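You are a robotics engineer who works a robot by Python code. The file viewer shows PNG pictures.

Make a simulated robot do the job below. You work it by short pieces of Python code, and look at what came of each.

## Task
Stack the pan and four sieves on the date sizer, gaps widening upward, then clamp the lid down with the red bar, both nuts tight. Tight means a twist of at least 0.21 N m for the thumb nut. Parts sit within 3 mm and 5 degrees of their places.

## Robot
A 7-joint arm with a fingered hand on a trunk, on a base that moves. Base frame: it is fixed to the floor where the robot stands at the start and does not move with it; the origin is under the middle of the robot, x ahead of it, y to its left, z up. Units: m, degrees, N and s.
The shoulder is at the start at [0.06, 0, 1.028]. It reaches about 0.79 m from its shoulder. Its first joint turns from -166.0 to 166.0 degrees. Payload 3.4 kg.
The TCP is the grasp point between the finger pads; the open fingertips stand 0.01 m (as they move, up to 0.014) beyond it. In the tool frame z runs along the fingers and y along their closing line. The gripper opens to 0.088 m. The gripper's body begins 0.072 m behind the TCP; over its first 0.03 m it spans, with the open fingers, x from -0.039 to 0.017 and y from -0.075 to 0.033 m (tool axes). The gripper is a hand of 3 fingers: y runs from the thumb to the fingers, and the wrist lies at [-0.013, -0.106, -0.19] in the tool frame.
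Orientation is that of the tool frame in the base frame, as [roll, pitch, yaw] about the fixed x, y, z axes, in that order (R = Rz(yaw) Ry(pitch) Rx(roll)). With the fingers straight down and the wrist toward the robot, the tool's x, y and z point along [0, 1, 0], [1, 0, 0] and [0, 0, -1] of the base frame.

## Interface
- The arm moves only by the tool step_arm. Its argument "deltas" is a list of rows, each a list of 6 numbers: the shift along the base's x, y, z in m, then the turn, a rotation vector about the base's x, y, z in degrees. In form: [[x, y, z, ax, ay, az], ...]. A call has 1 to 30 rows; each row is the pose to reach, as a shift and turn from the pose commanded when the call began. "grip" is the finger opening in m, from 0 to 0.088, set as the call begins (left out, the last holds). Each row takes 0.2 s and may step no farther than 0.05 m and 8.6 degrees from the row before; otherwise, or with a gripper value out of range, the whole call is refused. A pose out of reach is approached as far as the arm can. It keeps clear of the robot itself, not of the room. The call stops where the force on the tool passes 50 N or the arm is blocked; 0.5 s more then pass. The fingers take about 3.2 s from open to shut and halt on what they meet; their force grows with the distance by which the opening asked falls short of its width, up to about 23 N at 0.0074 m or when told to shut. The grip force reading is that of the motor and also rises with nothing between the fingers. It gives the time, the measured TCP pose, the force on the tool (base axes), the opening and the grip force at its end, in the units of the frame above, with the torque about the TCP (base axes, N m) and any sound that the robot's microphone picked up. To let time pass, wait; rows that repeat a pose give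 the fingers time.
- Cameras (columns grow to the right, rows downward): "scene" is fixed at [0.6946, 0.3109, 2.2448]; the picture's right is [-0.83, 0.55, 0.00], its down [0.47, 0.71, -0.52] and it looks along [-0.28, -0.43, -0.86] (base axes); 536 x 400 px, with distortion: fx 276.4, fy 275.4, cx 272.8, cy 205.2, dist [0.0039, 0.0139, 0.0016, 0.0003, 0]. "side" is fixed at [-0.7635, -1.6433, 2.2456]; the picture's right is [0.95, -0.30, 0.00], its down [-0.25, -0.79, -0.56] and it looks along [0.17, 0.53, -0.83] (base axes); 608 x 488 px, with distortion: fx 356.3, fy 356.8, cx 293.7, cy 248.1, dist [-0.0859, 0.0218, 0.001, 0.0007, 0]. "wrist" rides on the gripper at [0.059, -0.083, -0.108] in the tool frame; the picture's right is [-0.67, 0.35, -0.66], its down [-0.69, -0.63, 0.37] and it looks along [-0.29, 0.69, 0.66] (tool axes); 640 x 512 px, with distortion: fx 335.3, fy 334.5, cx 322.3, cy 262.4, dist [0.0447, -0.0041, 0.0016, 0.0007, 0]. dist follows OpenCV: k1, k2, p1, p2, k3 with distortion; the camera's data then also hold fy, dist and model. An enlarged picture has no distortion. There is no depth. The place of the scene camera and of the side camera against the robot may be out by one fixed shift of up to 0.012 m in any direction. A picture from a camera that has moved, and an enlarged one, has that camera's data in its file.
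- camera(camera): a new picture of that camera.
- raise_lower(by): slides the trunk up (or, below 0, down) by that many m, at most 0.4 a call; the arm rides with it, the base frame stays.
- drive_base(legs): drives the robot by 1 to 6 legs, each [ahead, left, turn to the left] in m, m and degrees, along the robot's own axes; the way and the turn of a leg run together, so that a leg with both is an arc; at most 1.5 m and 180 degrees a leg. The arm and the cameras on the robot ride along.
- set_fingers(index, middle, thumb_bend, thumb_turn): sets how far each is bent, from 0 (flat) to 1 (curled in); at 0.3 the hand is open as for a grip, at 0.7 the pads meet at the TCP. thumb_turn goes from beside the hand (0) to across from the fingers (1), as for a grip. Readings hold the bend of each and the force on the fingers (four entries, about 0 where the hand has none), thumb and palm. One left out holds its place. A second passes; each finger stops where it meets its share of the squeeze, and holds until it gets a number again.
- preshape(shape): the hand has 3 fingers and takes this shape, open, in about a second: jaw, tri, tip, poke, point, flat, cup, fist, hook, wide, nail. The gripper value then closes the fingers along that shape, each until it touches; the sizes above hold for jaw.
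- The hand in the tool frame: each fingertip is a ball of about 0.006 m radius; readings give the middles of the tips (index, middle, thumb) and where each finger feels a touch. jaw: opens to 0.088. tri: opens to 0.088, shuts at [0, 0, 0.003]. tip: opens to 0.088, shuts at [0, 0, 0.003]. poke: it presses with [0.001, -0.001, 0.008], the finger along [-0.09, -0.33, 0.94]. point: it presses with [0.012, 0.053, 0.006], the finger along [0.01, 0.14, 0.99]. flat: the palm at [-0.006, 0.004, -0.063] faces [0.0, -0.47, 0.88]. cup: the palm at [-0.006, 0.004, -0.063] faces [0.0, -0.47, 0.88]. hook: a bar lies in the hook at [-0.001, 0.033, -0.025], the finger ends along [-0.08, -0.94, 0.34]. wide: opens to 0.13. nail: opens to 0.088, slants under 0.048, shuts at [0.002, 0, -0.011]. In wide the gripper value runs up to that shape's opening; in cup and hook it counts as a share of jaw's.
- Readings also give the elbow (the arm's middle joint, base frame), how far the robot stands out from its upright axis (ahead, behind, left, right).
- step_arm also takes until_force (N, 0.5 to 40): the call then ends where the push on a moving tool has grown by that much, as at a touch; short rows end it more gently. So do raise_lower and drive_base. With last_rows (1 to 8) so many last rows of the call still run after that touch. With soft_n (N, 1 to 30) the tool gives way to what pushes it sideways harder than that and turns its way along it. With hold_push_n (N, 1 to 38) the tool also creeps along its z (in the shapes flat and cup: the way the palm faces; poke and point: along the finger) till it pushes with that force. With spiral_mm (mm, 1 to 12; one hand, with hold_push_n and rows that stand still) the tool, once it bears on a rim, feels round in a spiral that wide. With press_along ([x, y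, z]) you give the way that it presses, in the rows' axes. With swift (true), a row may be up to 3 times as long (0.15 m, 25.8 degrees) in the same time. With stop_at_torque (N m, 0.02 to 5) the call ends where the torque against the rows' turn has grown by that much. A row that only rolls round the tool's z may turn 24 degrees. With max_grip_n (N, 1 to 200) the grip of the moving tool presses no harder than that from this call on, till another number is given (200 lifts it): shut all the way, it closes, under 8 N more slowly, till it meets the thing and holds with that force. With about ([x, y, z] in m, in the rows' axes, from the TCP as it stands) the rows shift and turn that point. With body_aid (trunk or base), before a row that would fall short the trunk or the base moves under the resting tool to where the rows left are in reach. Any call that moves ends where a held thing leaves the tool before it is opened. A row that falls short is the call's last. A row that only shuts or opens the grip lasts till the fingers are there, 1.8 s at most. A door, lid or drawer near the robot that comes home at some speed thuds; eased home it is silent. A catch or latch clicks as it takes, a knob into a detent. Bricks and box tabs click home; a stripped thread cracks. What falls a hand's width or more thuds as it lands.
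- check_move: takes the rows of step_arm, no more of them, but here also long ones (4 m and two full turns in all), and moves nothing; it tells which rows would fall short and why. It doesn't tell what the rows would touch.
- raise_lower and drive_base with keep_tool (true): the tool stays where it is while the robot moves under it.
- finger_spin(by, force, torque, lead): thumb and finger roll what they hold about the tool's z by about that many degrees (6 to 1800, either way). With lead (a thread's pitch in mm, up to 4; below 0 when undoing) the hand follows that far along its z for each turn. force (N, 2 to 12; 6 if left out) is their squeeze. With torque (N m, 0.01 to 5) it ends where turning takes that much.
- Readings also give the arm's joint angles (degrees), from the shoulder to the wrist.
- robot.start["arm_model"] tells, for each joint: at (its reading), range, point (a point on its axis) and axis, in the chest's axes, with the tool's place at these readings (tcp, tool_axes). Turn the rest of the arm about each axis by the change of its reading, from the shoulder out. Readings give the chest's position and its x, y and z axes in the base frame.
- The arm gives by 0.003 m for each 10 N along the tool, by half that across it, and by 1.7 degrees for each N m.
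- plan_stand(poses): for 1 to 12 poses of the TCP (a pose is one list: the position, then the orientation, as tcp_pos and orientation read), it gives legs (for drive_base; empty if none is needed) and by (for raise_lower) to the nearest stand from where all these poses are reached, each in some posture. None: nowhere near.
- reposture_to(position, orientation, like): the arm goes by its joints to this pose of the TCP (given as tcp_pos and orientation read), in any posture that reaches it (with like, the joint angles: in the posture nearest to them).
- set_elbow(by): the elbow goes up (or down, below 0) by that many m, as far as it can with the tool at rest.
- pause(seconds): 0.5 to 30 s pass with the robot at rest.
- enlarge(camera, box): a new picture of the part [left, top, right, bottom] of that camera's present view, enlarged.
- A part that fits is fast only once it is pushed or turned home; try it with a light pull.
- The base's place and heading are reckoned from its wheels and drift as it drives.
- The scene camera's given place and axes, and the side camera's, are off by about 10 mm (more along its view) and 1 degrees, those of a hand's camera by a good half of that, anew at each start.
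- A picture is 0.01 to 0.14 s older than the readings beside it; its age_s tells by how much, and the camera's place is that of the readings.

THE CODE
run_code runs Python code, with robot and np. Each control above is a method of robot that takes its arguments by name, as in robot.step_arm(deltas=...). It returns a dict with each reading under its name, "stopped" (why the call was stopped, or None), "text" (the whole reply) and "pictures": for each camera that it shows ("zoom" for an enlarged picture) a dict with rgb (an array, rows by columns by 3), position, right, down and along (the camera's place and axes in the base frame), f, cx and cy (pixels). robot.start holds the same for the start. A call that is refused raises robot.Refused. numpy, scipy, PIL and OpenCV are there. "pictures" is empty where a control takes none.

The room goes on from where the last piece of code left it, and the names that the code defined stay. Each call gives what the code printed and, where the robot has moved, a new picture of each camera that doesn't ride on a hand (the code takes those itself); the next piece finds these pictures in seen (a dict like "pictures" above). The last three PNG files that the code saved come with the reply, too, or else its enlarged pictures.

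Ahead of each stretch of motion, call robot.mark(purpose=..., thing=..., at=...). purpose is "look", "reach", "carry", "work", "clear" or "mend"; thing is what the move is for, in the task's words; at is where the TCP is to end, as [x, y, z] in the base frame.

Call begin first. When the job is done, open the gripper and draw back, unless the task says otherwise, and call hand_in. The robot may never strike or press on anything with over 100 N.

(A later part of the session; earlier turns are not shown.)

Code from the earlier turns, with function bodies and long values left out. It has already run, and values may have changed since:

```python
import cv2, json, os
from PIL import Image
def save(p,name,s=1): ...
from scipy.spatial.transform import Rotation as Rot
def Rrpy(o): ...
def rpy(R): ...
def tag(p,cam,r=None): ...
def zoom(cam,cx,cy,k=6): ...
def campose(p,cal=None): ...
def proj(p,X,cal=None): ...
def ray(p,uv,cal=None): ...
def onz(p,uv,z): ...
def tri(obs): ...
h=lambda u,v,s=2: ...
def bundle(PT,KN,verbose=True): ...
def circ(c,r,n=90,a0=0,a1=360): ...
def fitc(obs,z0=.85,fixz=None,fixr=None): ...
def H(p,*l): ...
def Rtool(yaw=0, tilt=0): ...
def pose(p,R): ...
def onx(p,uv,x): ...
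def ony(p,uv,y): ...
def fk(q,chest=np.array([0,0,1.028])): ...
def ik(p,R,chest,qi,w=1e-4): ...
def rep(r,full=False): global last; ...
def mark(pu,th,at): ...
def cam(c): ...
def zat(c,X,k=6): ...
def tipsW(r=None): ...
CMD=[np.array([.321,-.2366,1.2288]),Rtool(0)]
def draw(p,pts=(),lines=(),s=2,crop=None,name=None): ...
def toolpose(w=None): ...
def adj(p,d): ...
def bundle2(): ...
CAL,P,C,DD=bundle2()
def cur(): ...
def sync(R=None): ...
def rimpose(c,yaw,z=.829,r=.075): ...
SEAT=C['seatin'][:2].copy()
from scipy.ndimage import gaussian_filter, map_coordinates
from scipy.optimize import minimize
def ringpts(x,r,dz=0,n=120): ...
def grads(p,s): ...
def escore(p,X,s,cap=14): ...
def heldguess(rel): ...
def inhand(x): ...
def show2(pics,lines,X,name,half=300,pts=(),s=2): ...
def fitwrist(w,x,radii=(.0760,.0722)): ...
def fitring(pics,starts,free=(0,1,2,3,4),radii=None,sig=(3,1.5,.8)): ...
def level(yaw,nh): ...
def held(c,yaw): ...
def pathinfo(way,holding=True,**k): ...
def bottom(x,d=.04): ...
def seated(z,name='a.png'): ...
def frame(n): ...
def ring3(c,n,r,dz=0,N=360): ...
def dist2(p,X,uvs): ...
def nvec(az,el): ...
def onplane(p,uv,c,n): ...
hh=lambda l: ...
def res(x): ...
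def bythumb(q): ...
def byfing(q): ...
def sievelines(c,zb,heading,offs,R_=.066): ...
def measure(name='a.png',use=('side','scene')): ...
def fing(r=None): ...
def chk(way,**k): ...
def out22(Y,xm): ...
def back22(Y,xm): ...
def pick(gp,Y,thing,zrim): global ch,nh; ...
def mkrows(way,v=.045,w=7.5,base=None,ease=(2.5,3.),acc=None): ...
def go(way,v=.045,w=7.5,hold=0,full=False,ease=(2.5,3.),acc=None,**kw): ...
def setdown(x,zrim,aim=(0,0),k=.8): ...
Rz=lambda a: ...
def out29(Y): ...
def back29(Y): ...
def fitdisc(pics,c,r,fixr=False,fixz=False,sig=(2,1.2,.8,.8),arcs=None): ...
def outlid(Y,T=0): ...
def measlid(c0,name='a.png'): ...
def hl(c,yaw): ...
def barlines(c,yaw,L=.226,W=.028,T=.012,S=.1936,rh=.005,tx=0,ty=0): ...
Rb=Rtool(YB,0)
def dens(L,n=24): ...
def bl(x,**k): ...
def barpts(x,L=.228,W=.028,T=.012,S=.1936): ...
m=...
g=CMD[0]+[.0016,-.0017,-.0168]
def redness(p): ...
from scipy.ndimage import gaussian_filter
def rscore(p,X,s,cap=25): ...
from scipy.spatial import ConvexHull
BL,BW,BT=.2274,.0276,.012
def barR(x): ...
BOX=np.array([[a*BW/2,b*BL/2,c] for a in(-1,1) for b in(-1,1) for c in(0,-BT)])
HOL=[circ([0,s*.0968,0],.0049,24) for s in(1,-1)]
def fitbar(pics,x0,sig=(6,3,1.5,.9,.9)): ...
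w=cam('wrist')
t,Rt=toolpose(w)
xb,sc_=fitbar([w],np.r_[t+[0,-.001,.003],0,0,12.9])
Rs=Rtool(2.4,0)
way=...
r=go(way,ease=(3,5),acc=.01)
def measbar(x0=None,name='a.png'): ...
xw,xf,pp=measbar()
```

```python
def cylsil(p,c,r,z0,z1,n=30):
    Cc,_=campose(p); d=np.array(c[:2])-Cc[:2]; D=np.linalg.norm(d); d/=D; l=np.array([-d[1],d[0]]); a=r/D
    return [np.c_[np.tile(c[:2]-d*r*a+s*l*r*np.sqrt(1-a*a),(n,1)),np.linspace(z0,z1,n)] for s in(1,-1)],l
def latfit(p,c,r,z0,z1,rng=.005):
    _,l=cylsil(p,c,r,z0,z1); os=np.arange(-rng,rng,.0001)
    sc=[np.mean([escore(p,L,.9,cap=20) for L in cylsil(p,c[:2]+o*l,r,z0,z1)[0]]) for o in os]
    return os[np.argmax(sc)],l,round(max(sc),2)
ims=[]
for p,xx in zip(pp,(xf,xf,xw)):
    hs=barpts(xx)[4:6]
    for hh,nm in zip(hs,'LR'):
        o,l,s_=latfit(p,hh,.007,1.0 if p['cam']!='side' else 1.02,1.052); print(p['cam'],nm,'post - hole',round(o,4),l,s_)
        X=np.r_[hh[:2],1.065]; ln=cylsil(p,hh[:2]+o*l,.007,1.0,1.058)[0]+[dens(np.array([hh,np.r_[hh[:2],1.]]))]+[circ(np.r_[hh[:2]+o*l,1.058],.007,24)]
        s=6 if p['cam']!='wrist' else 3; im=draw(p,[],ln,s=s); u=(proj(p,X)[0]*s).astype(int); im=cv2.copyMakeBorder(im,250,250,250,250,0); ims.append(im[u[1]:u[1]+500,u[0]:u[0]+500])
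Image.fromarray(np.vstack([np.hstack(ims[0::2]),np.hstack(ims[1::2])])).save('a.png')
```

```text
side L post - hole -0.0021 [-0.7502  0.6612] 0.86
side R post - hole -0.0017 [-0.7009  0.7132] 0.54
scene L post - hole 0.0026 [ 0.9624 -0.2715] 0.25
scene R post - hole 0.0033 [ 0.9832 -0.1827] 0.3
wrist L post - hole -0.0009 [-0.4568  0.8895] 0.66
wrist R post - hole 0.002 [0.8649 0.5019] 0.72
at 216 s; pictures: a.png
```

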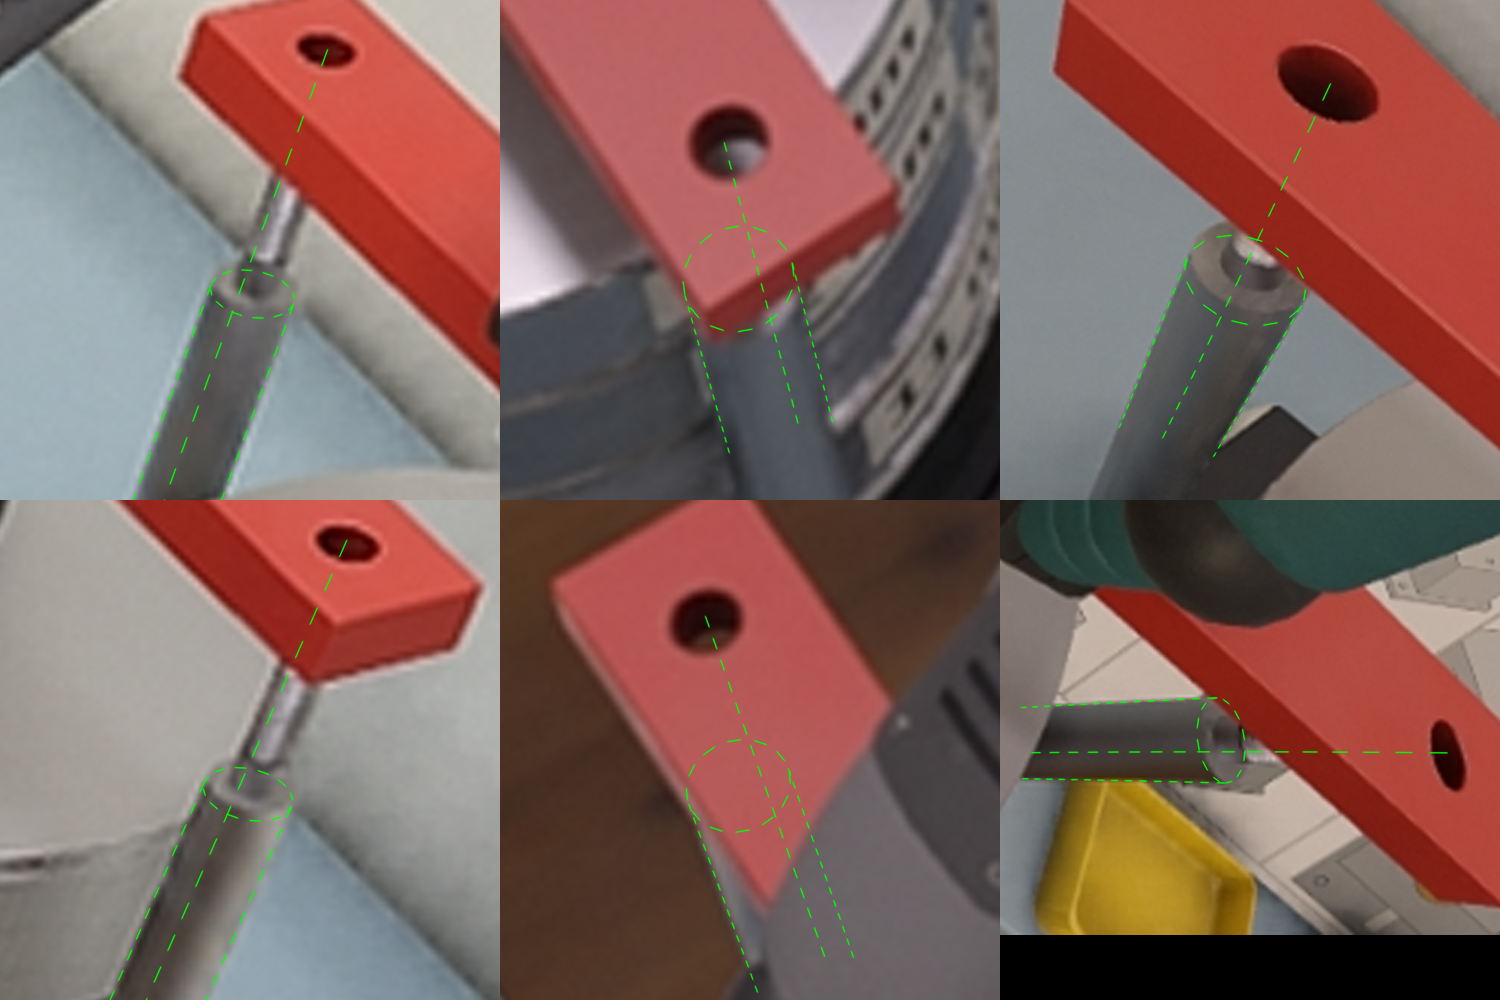

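```python
def holecheck(pp,xw,xf):
    out=[]
    for i,nm in enumerate('LR'):
        A=[];b=[]
        for p,xx in zip(pp,(xf,xf,xw)):
            hh=barpts(xx)[4+i]; o,l,s_=latfit(p,hh,.007,1.0 if p['cam']!='side' else 1.02,1.045); A.append(l*s_); b.append(o*s_)
        d=np.linalg.lstsq(np.array(A),np.array(b),rcond=None)[0]; print(nm,'post-hole',d,'res',np.array(A)@d-b,'| P-fixed',P['p%st'%nm][:2]-barpts(xf)[4+i][:2],barpts(xf)[4+i][2]); out.append(d)
    return out
R2=Rot.from_rotvec([.5,0,0],degrees=True).as_matrix()@CMD[1]
r=go([(CMD[0]+[.0027,.0002,-.0055],R2)],v=.003,ease=(1,1.5))
xw,xf,pp=measbar(); holecheck(pp,xw,xf);
```

```text
t 217.1 stop None p [0.5735, -0.2367, 1.0965] o [179.9, -0.4, 92.4] F [0.4, 0.1, -1.3] T [-0.04, 0.0, 0.0] gap 0.0212 gf 14.2 q [90.0, 72.5, 119.9, 85.2, -73.7, 82.9, 2.2] {}
tool [ 0.5739 -0.237   1.0962] cmd [ 0.5744 -0.2362  1.0965]
wrist [ 0.5746 -0.237   1.0974 -0.1731  1.164   2.5278] 0.744 
fixed [ 0.5722 -0.2364  1.0984 -0.0366  2.4169  2.5873] 0.672
L post-hole [0.0012 0.0002] res [ 0.0001  0.0001 -0.    ] | P-fixed [ 0.0008 -0.    ] 1.0985108752119517
R post-hole [-0.0012 -0.0008] res [-0.0002 -0.0005  0.0001] | P-fixed [-0.0007 -0.0001] 1.0982659440600016
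at 217 s; pictures: scene, side, a.png, b.png
```

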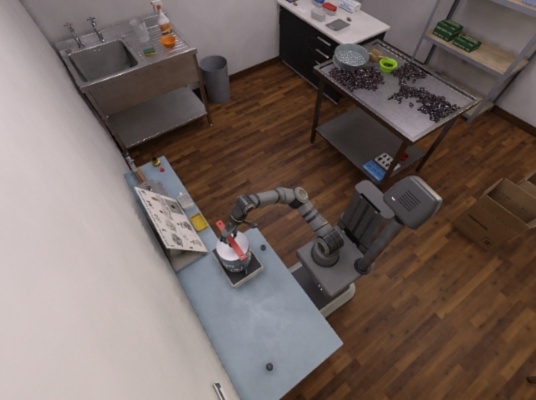

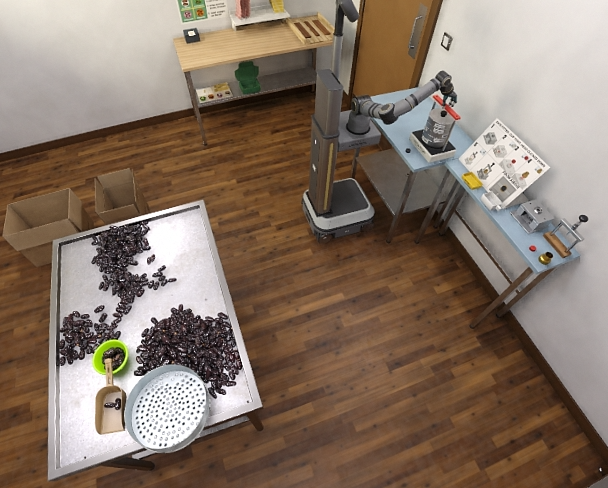

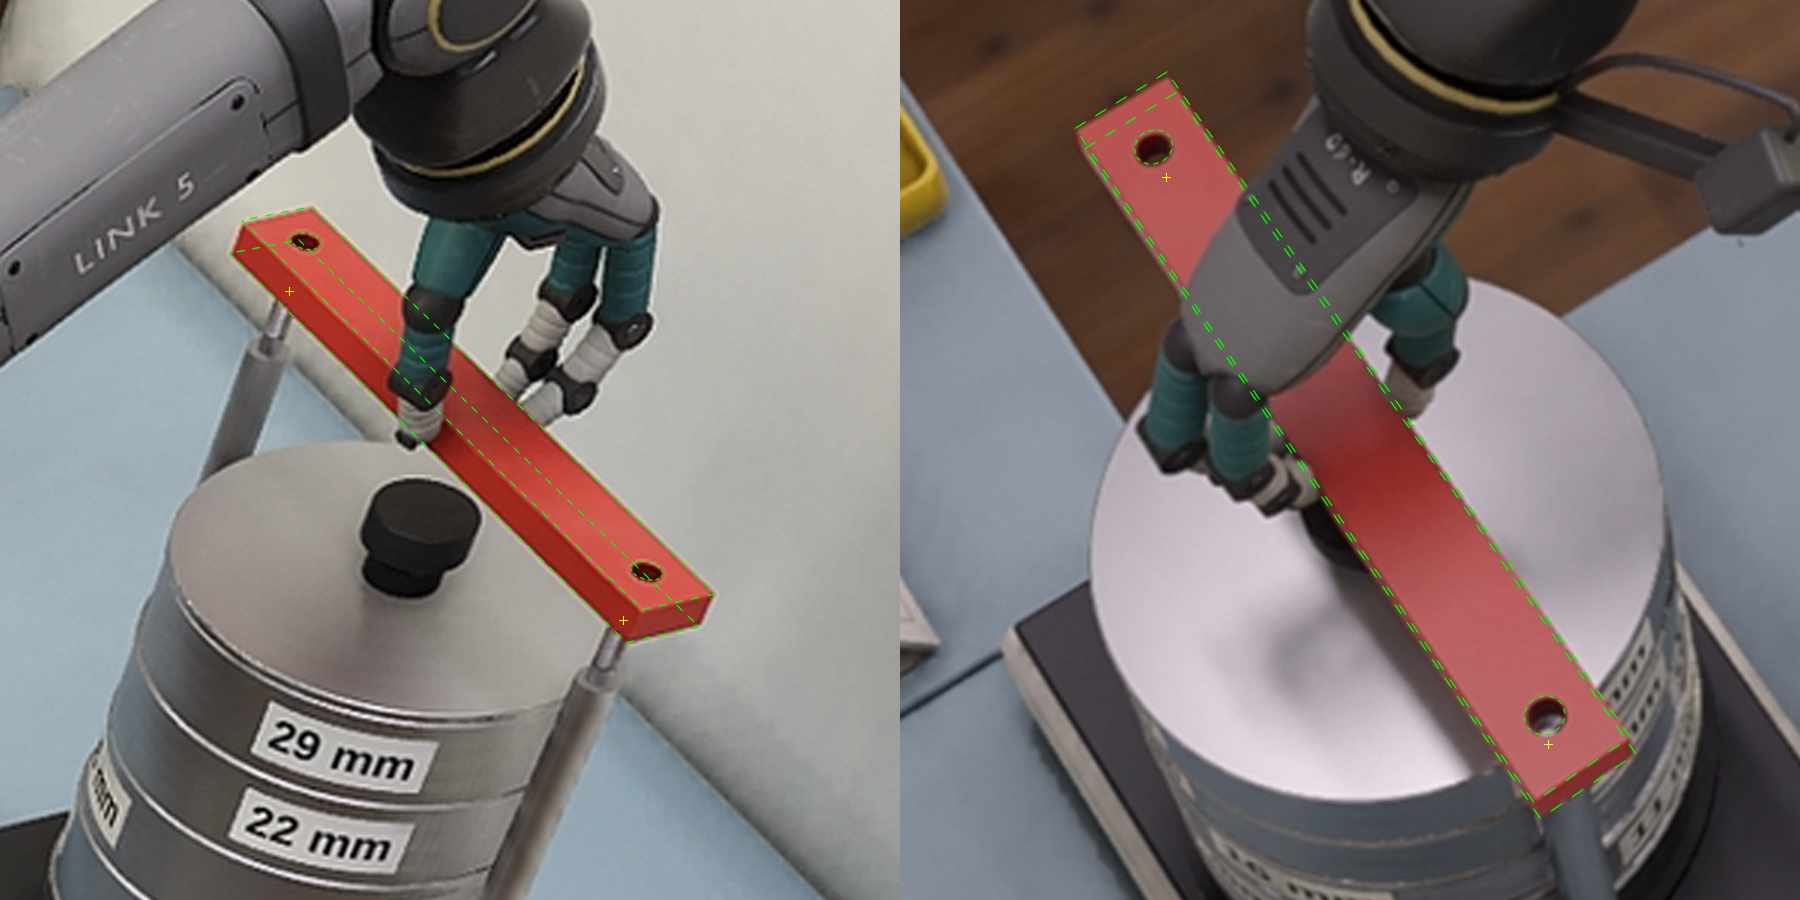

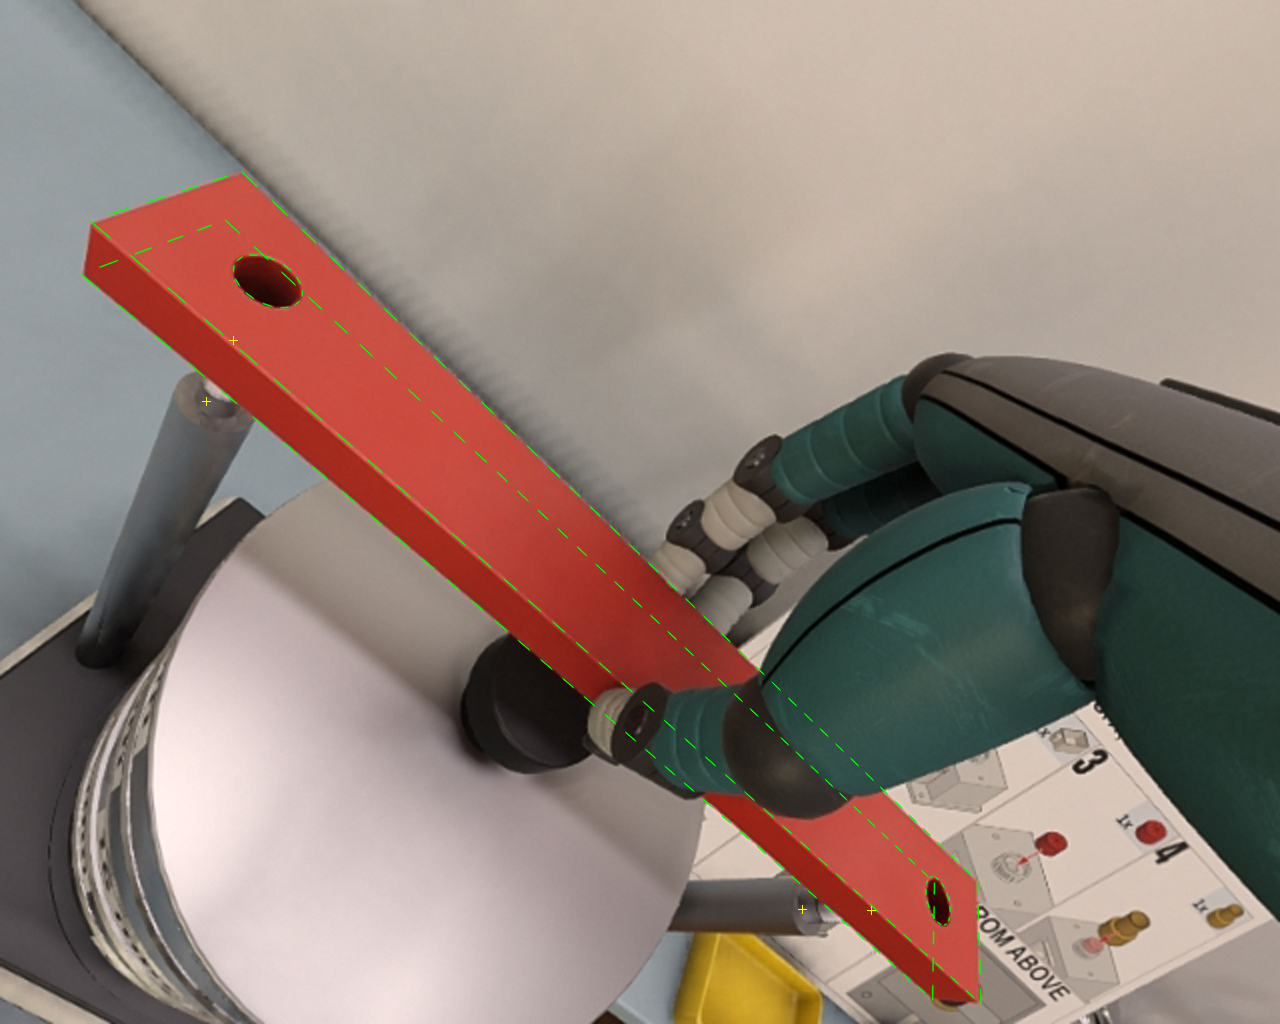

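```python
R3=Rot.from_rotvec([0,0,-.55],degrees=True).as_matrix()@CMD[1]; p0=CMD[0].copy()
r=go([(p0+[0,-.0001,-.002],R3),(p0+[0,-.0001,-.014],R3)],v=.003,w=.4,ease=(1,1.5),until_force=4); fing()
xw,xf,pp=measbar(); holecheck(pp,xw,xf)
if not r['stopped'] and abs(xw[3])<1.2:
    r=go([(p0+[0,-.0001,-.029],R3)],v=.003,ease=(1,2),until_force=4); fing()
    xw,xf,pp=measbar(); holecheck(pp,xw,xf)
```

```text
t 218.8 stop None p [0.5758, -0.2367, 1.0819] o [179.9, -0.5, 91.9] F [-0.1, 0.5, -2.0] T [0.01, 0.0, 0.02] gap 0.0212 gf 13.8 q [90.6, 74.6, 119.5, 87.7, -75.5, 81.9, 3.4] {}
tips [[0.0054, 0.0169, 0.0029], [-0.0089, 0.0174, 0.0028], [0.0, -0.0178, 0.003]] f [9.1, 4.4, 0.1, 0.0, 13.5, 0.1] touch [[0.0052, 0.0129, 0.0025], [-0.0087, 0.0134, 0.003], [0.0005, -0.0154, 0.0027]]
tool [ 0.5757 -0.2378  1.0819] cmd [ 0.5744 -0.2363  1.0825]
wrist [ 0.5763 -0.2378  1.083   0.1016  0.279   1.8801] 0.692 
fixed [ 0.5732 -0.2369  1.0845  0.072   2.65    1.895 ] 0.644
L post-hole [0.0001 0.0014] res [-0.0002 -0.0005  0.0002] | P-fixed [-0.0014  0.0005] 1.0847835372792805
R post-hole [-0.0009 -0.0003] res [-0.0002 -0.0007  0.0002] | P-fixed [-0.0006  0.0005] 1.084244608574223
t 220.3 stop None p [0.5743, -0.2368, 1.069] o [179.8, -0.5, 91.8] F [0.7, 0.4, 0.4] T [-0.01, -0.01, 0.01] gap 0.0212 gf 14.3 q [91.9, 76.0, 118.4, 90.3, -76.2, 80.2, 4.0] {}
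tips [[0.0054, 0.0169, 0.0029], [-0.0089, 0.0174, 0.0028], [0.0, -0.0178, 0.003]] f [9.3, 4.6, 0.1, 0.1, 13.5, 0.0] touch [[0.0053, 0.0132, 0.0033], [-0.01, 0.0143, 0.0028], [-0.0002, -0.0144, 0.0031]]
tool [ 0.5739 -0.2362  1.0683] cmd [ 0.5744 -0.2363  1.0675]
wrist [ 0.5745 -0.2369  1.0699  0.1466  2.0317  2.3262] 0.616 
fixed [ 0.5729 -0.2363  1.0704 -0.073   2.11    2.0702] 0.534
L post-hole [0.002  0.0025] res [-0.0002 -0.0003  0.0002] | P-fixed [-0.0008 -0.0001] 1.0703566146373795
R post-hole [-0.0006 -0.0007] res [-0.0003 -0.0009  0.0003] | P-fixed [-0.0006 -0.0001] 1.070345635459799
at 220 s; pictures: scene, side, a.png, b.png
```

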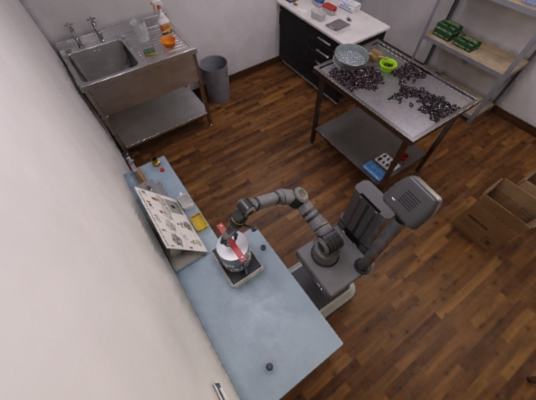

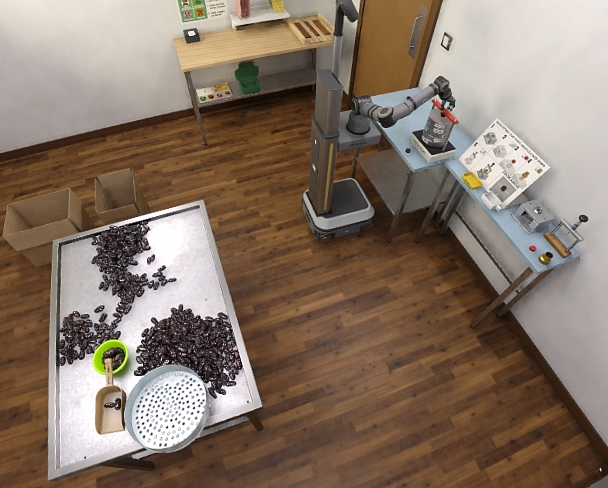

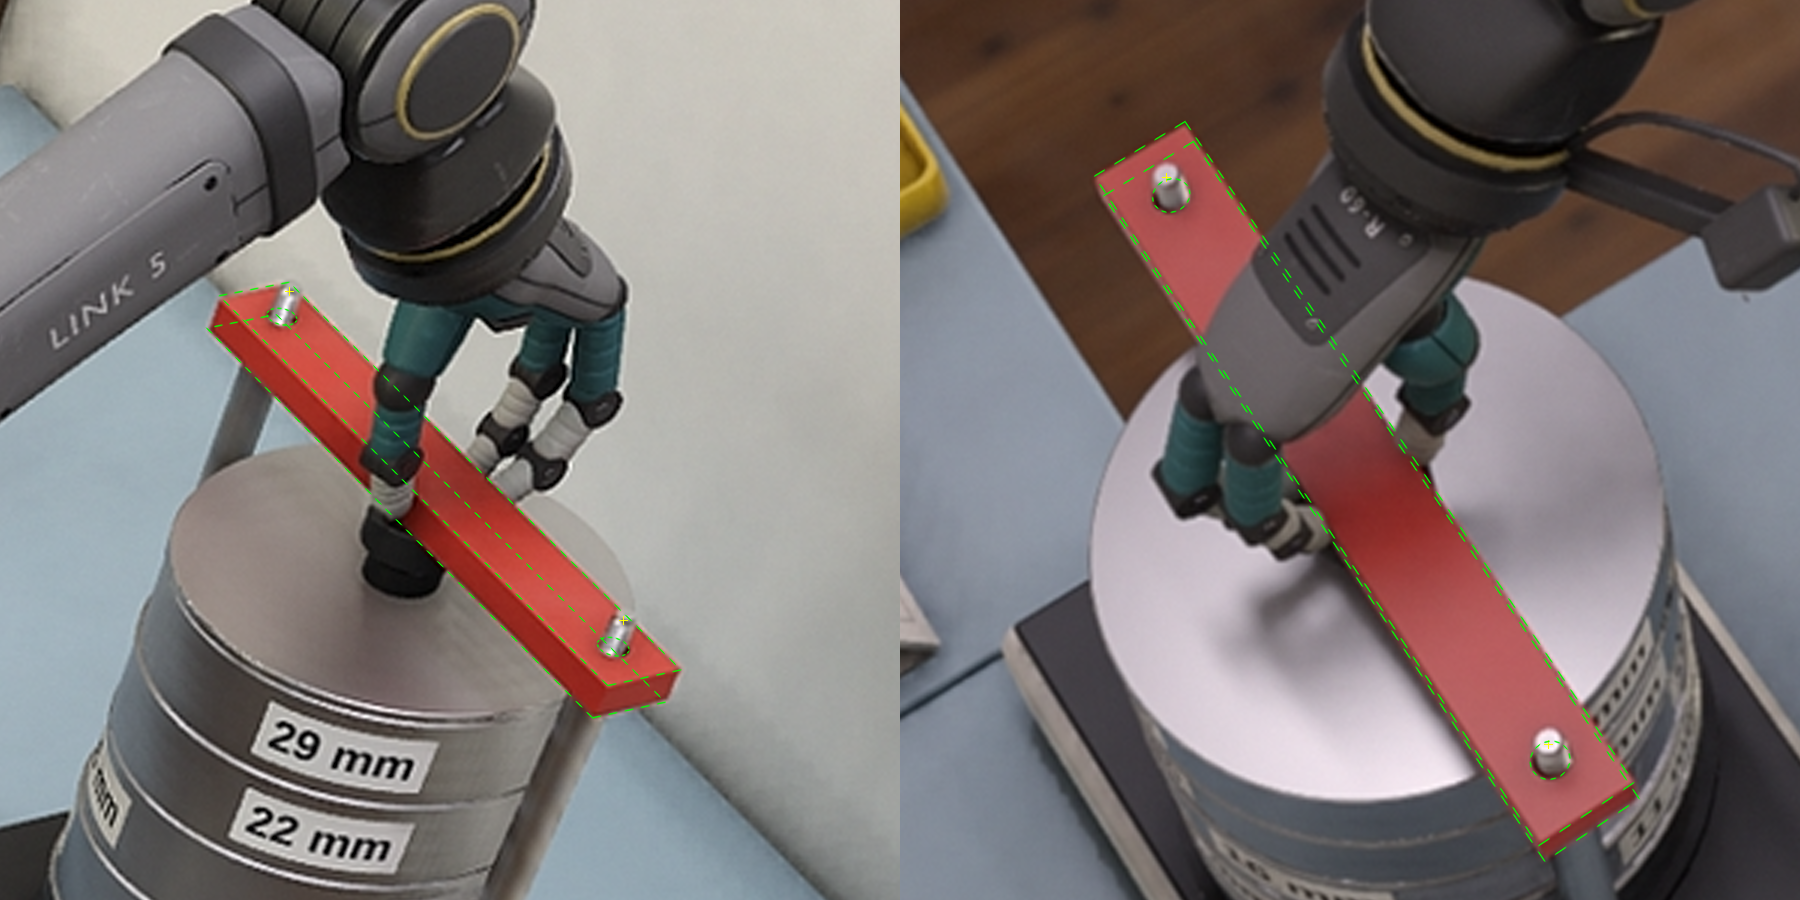

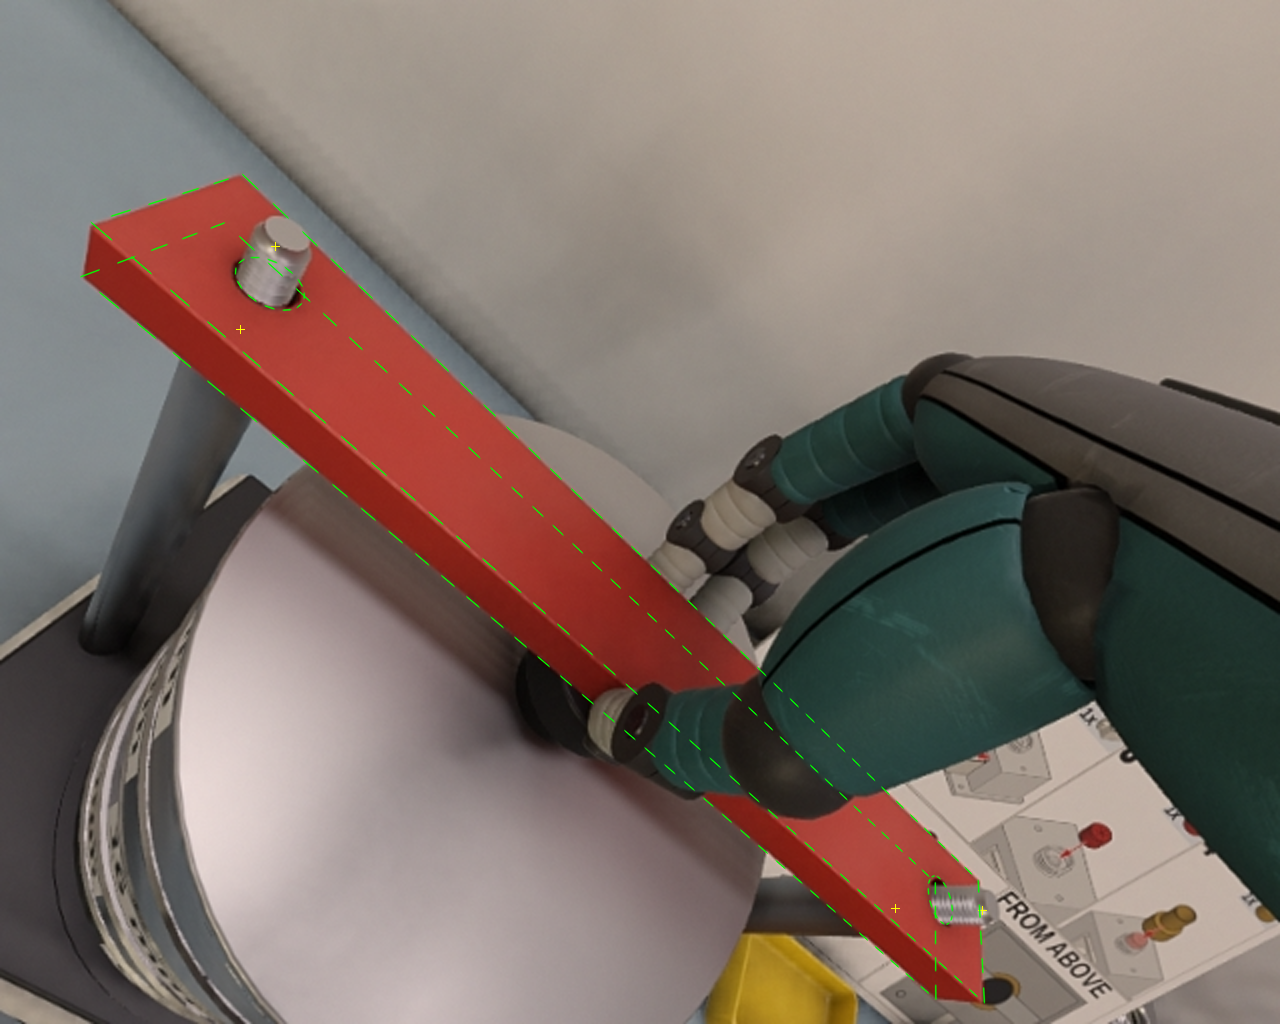

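```python
mark('clear','red bar',CMD[0]+[0,0,.05])
r=go([(CMD[0]+[0,0,.0008],CMD[1])],grip=.05); fing()
zl=zat('wrist',[P['pLt']-[0,0,.002]],5); zr=zat('wrist',[P['pRt']-[0,0,.002]],6)
Image.fromarray(np.hstack([zl['rgb'],zr['rgb']]).astype(np.uint8)).save('a.png')
nL=np.array([.6899,.270,.818]); nR=np.array([.41,-.24,.818])
ims=[];NP={}
for nm,n_ in (('L',nL),('R',nR)):
    NP[nm]=[zat('side',[n_]),zat('scene',[n_])]
    show2(NP[nm],[circ(n_,.016)],n_,'t.png',half=250,s=6); ims.append(np.array(Image.open('t.png')))
Image.fromarray(np.vstack(ims)).save('b.png')
```

```text
t 221.6 stop None p [0.5736, -0.2359, 1.0681] o [179.9, -0.5, 91.9] F [0.4, 0.3, -0.5] T [-0.04, 0.01, 0.01] gap 0.0478 gf 0.1 q [92.0, 76.0, 118.3, 90.6, -76.2, 80.1, 4.1] {}
tips [[0.0055, 0.0316, 0.0038], [-0.0084, 0.0295, 0.003], [0.0, -0.0317, 0.0035]] f [0.0, 0.0, 0.1, 0.0, 0.0, 0.1] touch None
at 222 s; pictures: scene, side, a.png, t.png, b.png
```

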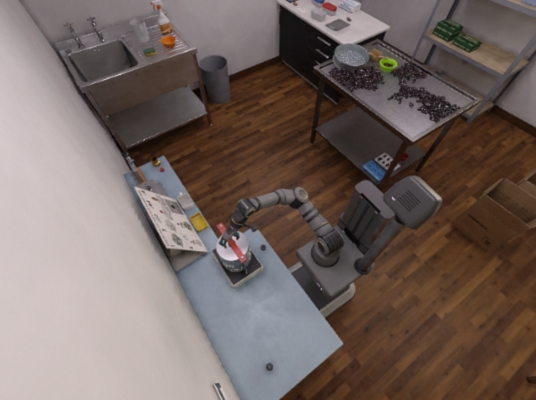

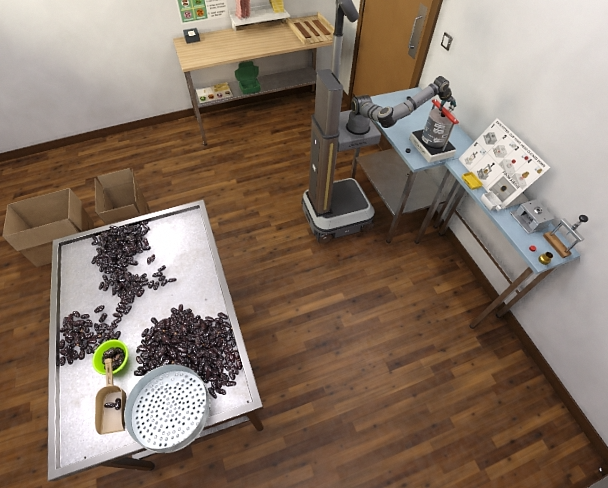

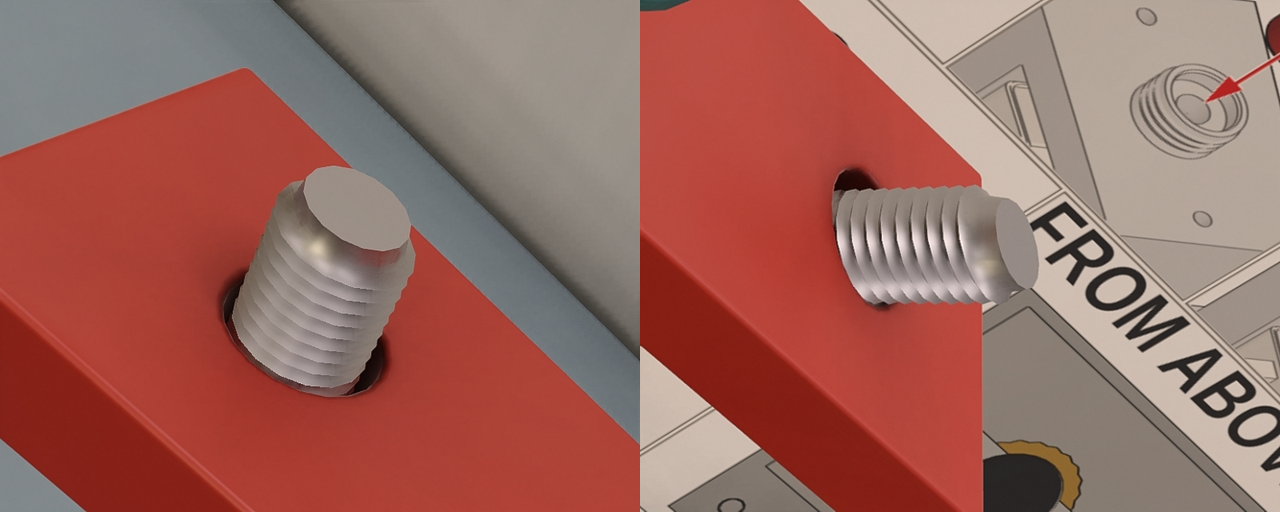

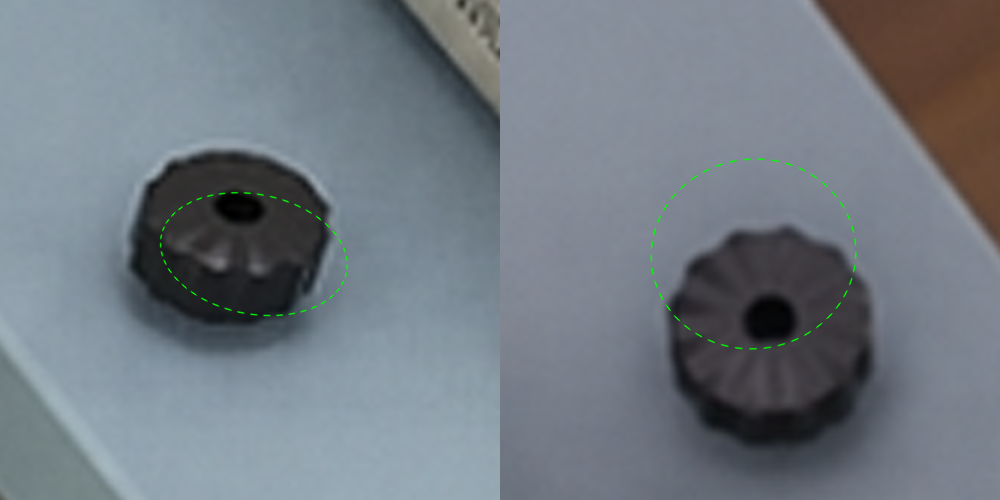

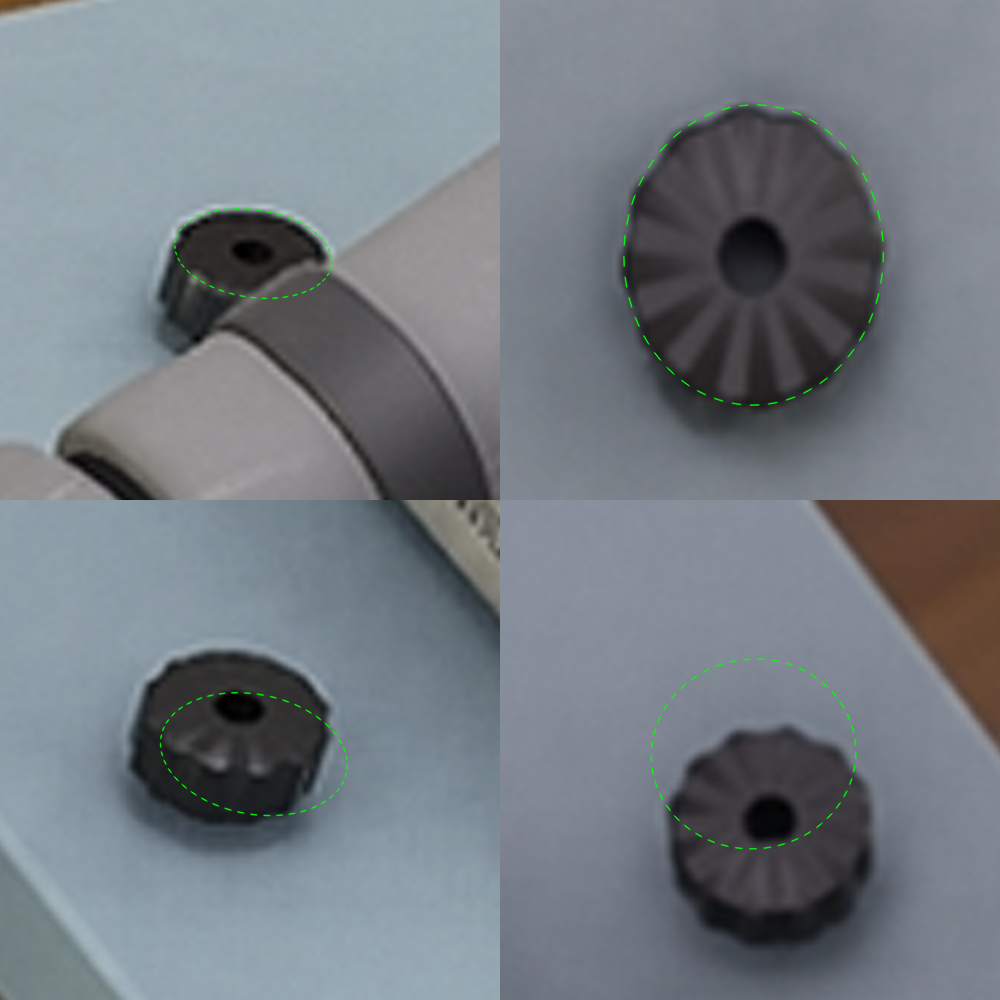

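```python
def px(p,X,u,v,half,s): 
    c=(proj(p,X)[0]*s).astype(int); return (np.array([u,v])-half+c+.5)/s-.5
a,b=NP['R']; nR2=tri([(a,px(a,nR,240,207,250,6)),(b,px(b,nR,269,318,250,6))]); print('right nut',nR2)
a,b=NP['L']; nL2=tri([(a,px(a,nL,250,251,250,6)),(b,px(b,nL,252,256,250,6))]); print('left nut',nL2)
# stud tops in wrist frame
for z_,uv,nm in ((zl,(357,209),'pLt'),(zr,(1017-640,243),'pRt')):
    Cc,d=ray(z_,uv); print(nm,[onz(z_,uv,z) for z in(1.081,1.083,1.085)])
c=np.array([.45,-.23,.83]); q=[zat('side',[c],4),zat('scene',[c],4)]
g=[dens(np.array([[x_,-.36,.7985],[x_,-.1,.7985]])) for x_ in(.38,.44,.47)]
show2(q,g+[circ(nR2,.016)],c,'a.png',half=400,s=3)
```

```text
right nut [ 0.4135 -0.229   0.8184]
left nut [0.6899 0.2704 0.8181]
pLt [array([ 0.571 , -0.1395,  1.081 ]), array([ 0.5691, -0.1405,  1.083 ]), array([ 0.5673, -0.1414,  1.085 ])]
pRt [array([ 0.5784, -0.3357,  1.081 ]), array([ 0.5764, -0.3321,  1.083 ]), array([ 0.5743, -0.3285,  1.085 ])]
at 222 s; pictures: a.png
```

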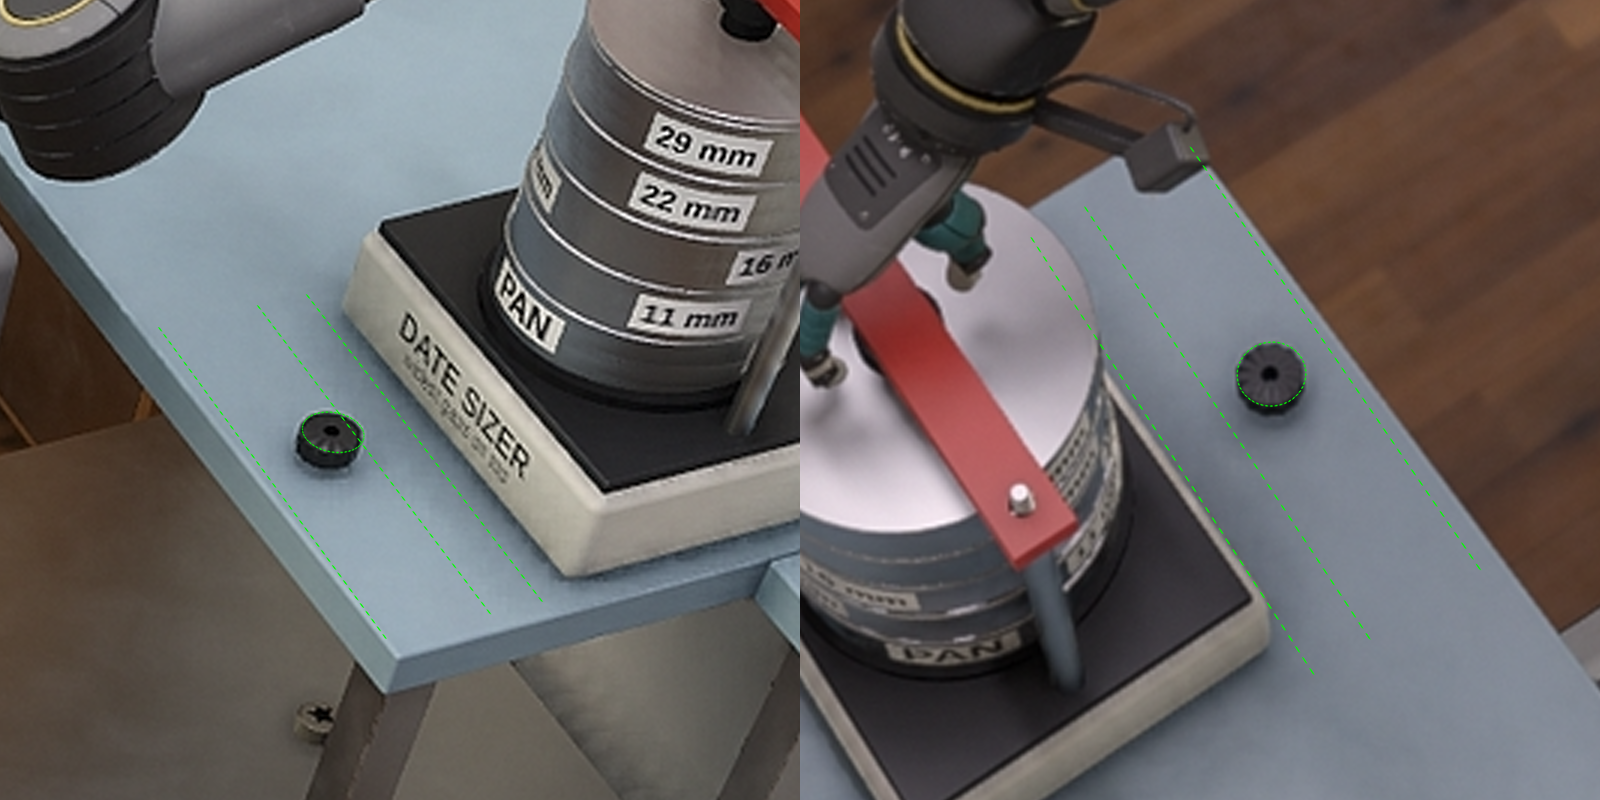

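```python
P['nR']=nR2; P['nL']=nL2
p1=sync(CMD[1]); R1=CMD[1].copy()
def tonut(Y): return [(p1+[0,0,.03],R1),([.51,-.234,1.118],Rtool(Y*.35,0)),([.425,-.231,1.07],Rtool(Y*.75,0)),([.408,-.229,.96],Rtool(Y,0)),([*nR2[:2],.845],Rtool(Y,0)),([*nR2[:2],.815],Rtool(Y,0))]
for Y in (10,20,30,40): print(Y); chk(tonut(Y))
print(robot.start['arm_model'])
```

```text
10
12 rows: every row is in reach
20
12 rows: every row is in reach
30
12 rows: every row is in reach
40
13 rows: every row is in reach
{'at': [3.78, -28.07, -45.96, 86.0, 7.96, 89.45, -48.92], 'range': [[-164.0, 164.0], [-84.0, 118.0], [-147.0, 147.0], [2.0, 147.0], [-164.0, 164.0], [-115.0, 115.0], [-172.0, 172.0]], 'point': [[0.0609, -0.0002, -0.1532], [0.061, -0.0002, 0.0003], [0.0244, 0.0022, 0.0693], [-0.0416, -0.0182, 0.2413], [-0.0062, -0.0902, 0.3092], [0.1059, -0.2494, 0.391], [0.148, -0.2494, 0.335]], 'axis': [[-0.001, 0.0002, -1.0], [0.0659, 0.9978, 0.0001], [-0.4687, 0.0308, 0.8828], [0.6791, 0.6518, 0.3378], [0.5309, -0.7538, 0.3872], [0.6023, 0.6571, 0.4533], [0.6011, 0.0003, -0.7992]], 'slides': [False, False, False, False, False, False, False], 'tcp': [0.2117, -0.2367, 0.2011], 'tool_axes': [[-0.0001, 1.0, 0.0002], [1.0, 0.0001, -0.0009], [-0.0009, 0.0002, -1.0]]}
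at 222 s; pictures: scene, side
```

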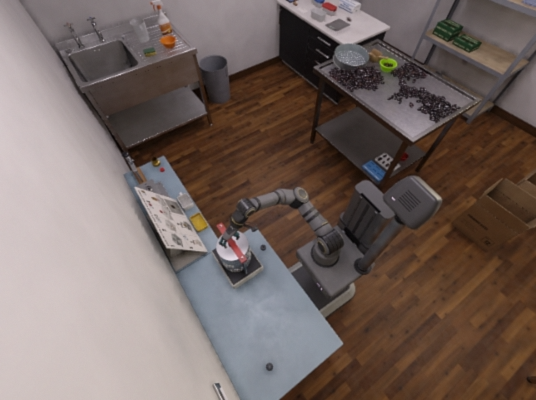

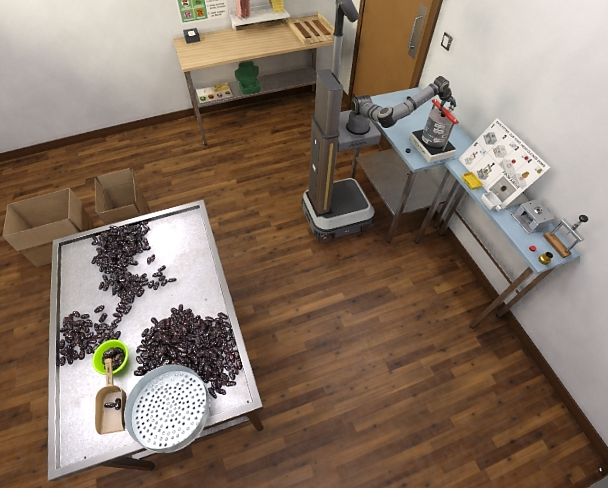

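```python
Y=22
r=go([(p1+[0,0,.02],R1),(p1+[-.008,0,.04],R1)],v=.025,ease=(1.5,1.5))
mark('reach','thumb nut',[*nR2[:2],.815])
r=rep(robot.preshape(shape='tip')); fing()
way=tonut(Y)[1:-1]; way[-1]=([*nR2[:2],.838],Rtool(Y,0))
assert chk(way)
r=go(way,ease=(2.5,5),grip=.052); fing()
def nutview(c,name='a.png',lines=None,k=3):
    w=cam('wrist'); pp=[zat('side',[c]),zat('scene',[c]),zat('wrist',[c],k)]
    L=lines if lines is not None else [circ(c,.016),circ(c,.004,24)]
    show2(pp[:2],L,c,'t.png',half=256,s=4); a=np.array(Image.open('t.png')); os.remove('t.png')
    b=draw(pp[2],tipsW(),L,s=1); c_=draw(w,tipsW(),L,s=1)
    Image.fromarray(np.vstack([np.hstack([a[:,:512],b]),np.hstack([a[:,512:],c_])])).save(name); return pp+[w]
import os
print(toolpose()[0],CMD[0]); pp=nutview(nR2)
```

```text
t 222.7 stop None p [0.5655, -0.2367, 1.1073] o [179.9, -0.5, 91.9] F [0.4, 0.0, 0.4] T [0.04, -0.04, 0.02] gap 0.0483 gf 0.1 q [90.5, 72.5, 122.1, 85.1, -73.9, 84.8, 2.8] {}
t 223.6 stop None p [0.5656, -0.2366, 1.1072] o [179.9, -0.5, 91.9] F [-0.1, -0.2, -0.5] T [-0.03, -0.01, 0.01] gap 0.082 gf 0.0 q [90.5, 72.5, 122.1, 85.1, -73.9, 84.8, 2.8] {}
tips [[-0.0001, 0.0487, 0.0019], [-0.0068, -0.0033, -0.0381], [0.0003, -0.0494, 0.0017]] f [0.0, 0.0, 0.0, 0.0, 0.0, 0.0] touch None
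11 rows: every row is in reach
t 226.7 stop None p [0.4143, -0.2293, 0.8391] o [179.9, 0.4, 111.9] F [-0.3, -0.3, 1.4] T [0.02, 0.0, 0.03] gap 0.0533 gf 0.2 q [134.1, 101.8, 94.0, 127.8, -78.9, 67.8, -31.2] {}
tips [[-0.0005, 0.0317, 0.0035], [-0.0056, -0.003, -0.0396], [0.001, -0.0328, 0.0029]] f [0.0, 0.1, 0.1, 0.0, 0.0, 0.0] touch None
[ 0.4134 -0.2303  0.8381] [ 0.4135 -0.229   0.838 ]
at 227 s; pictures: scene, side, a.png
```

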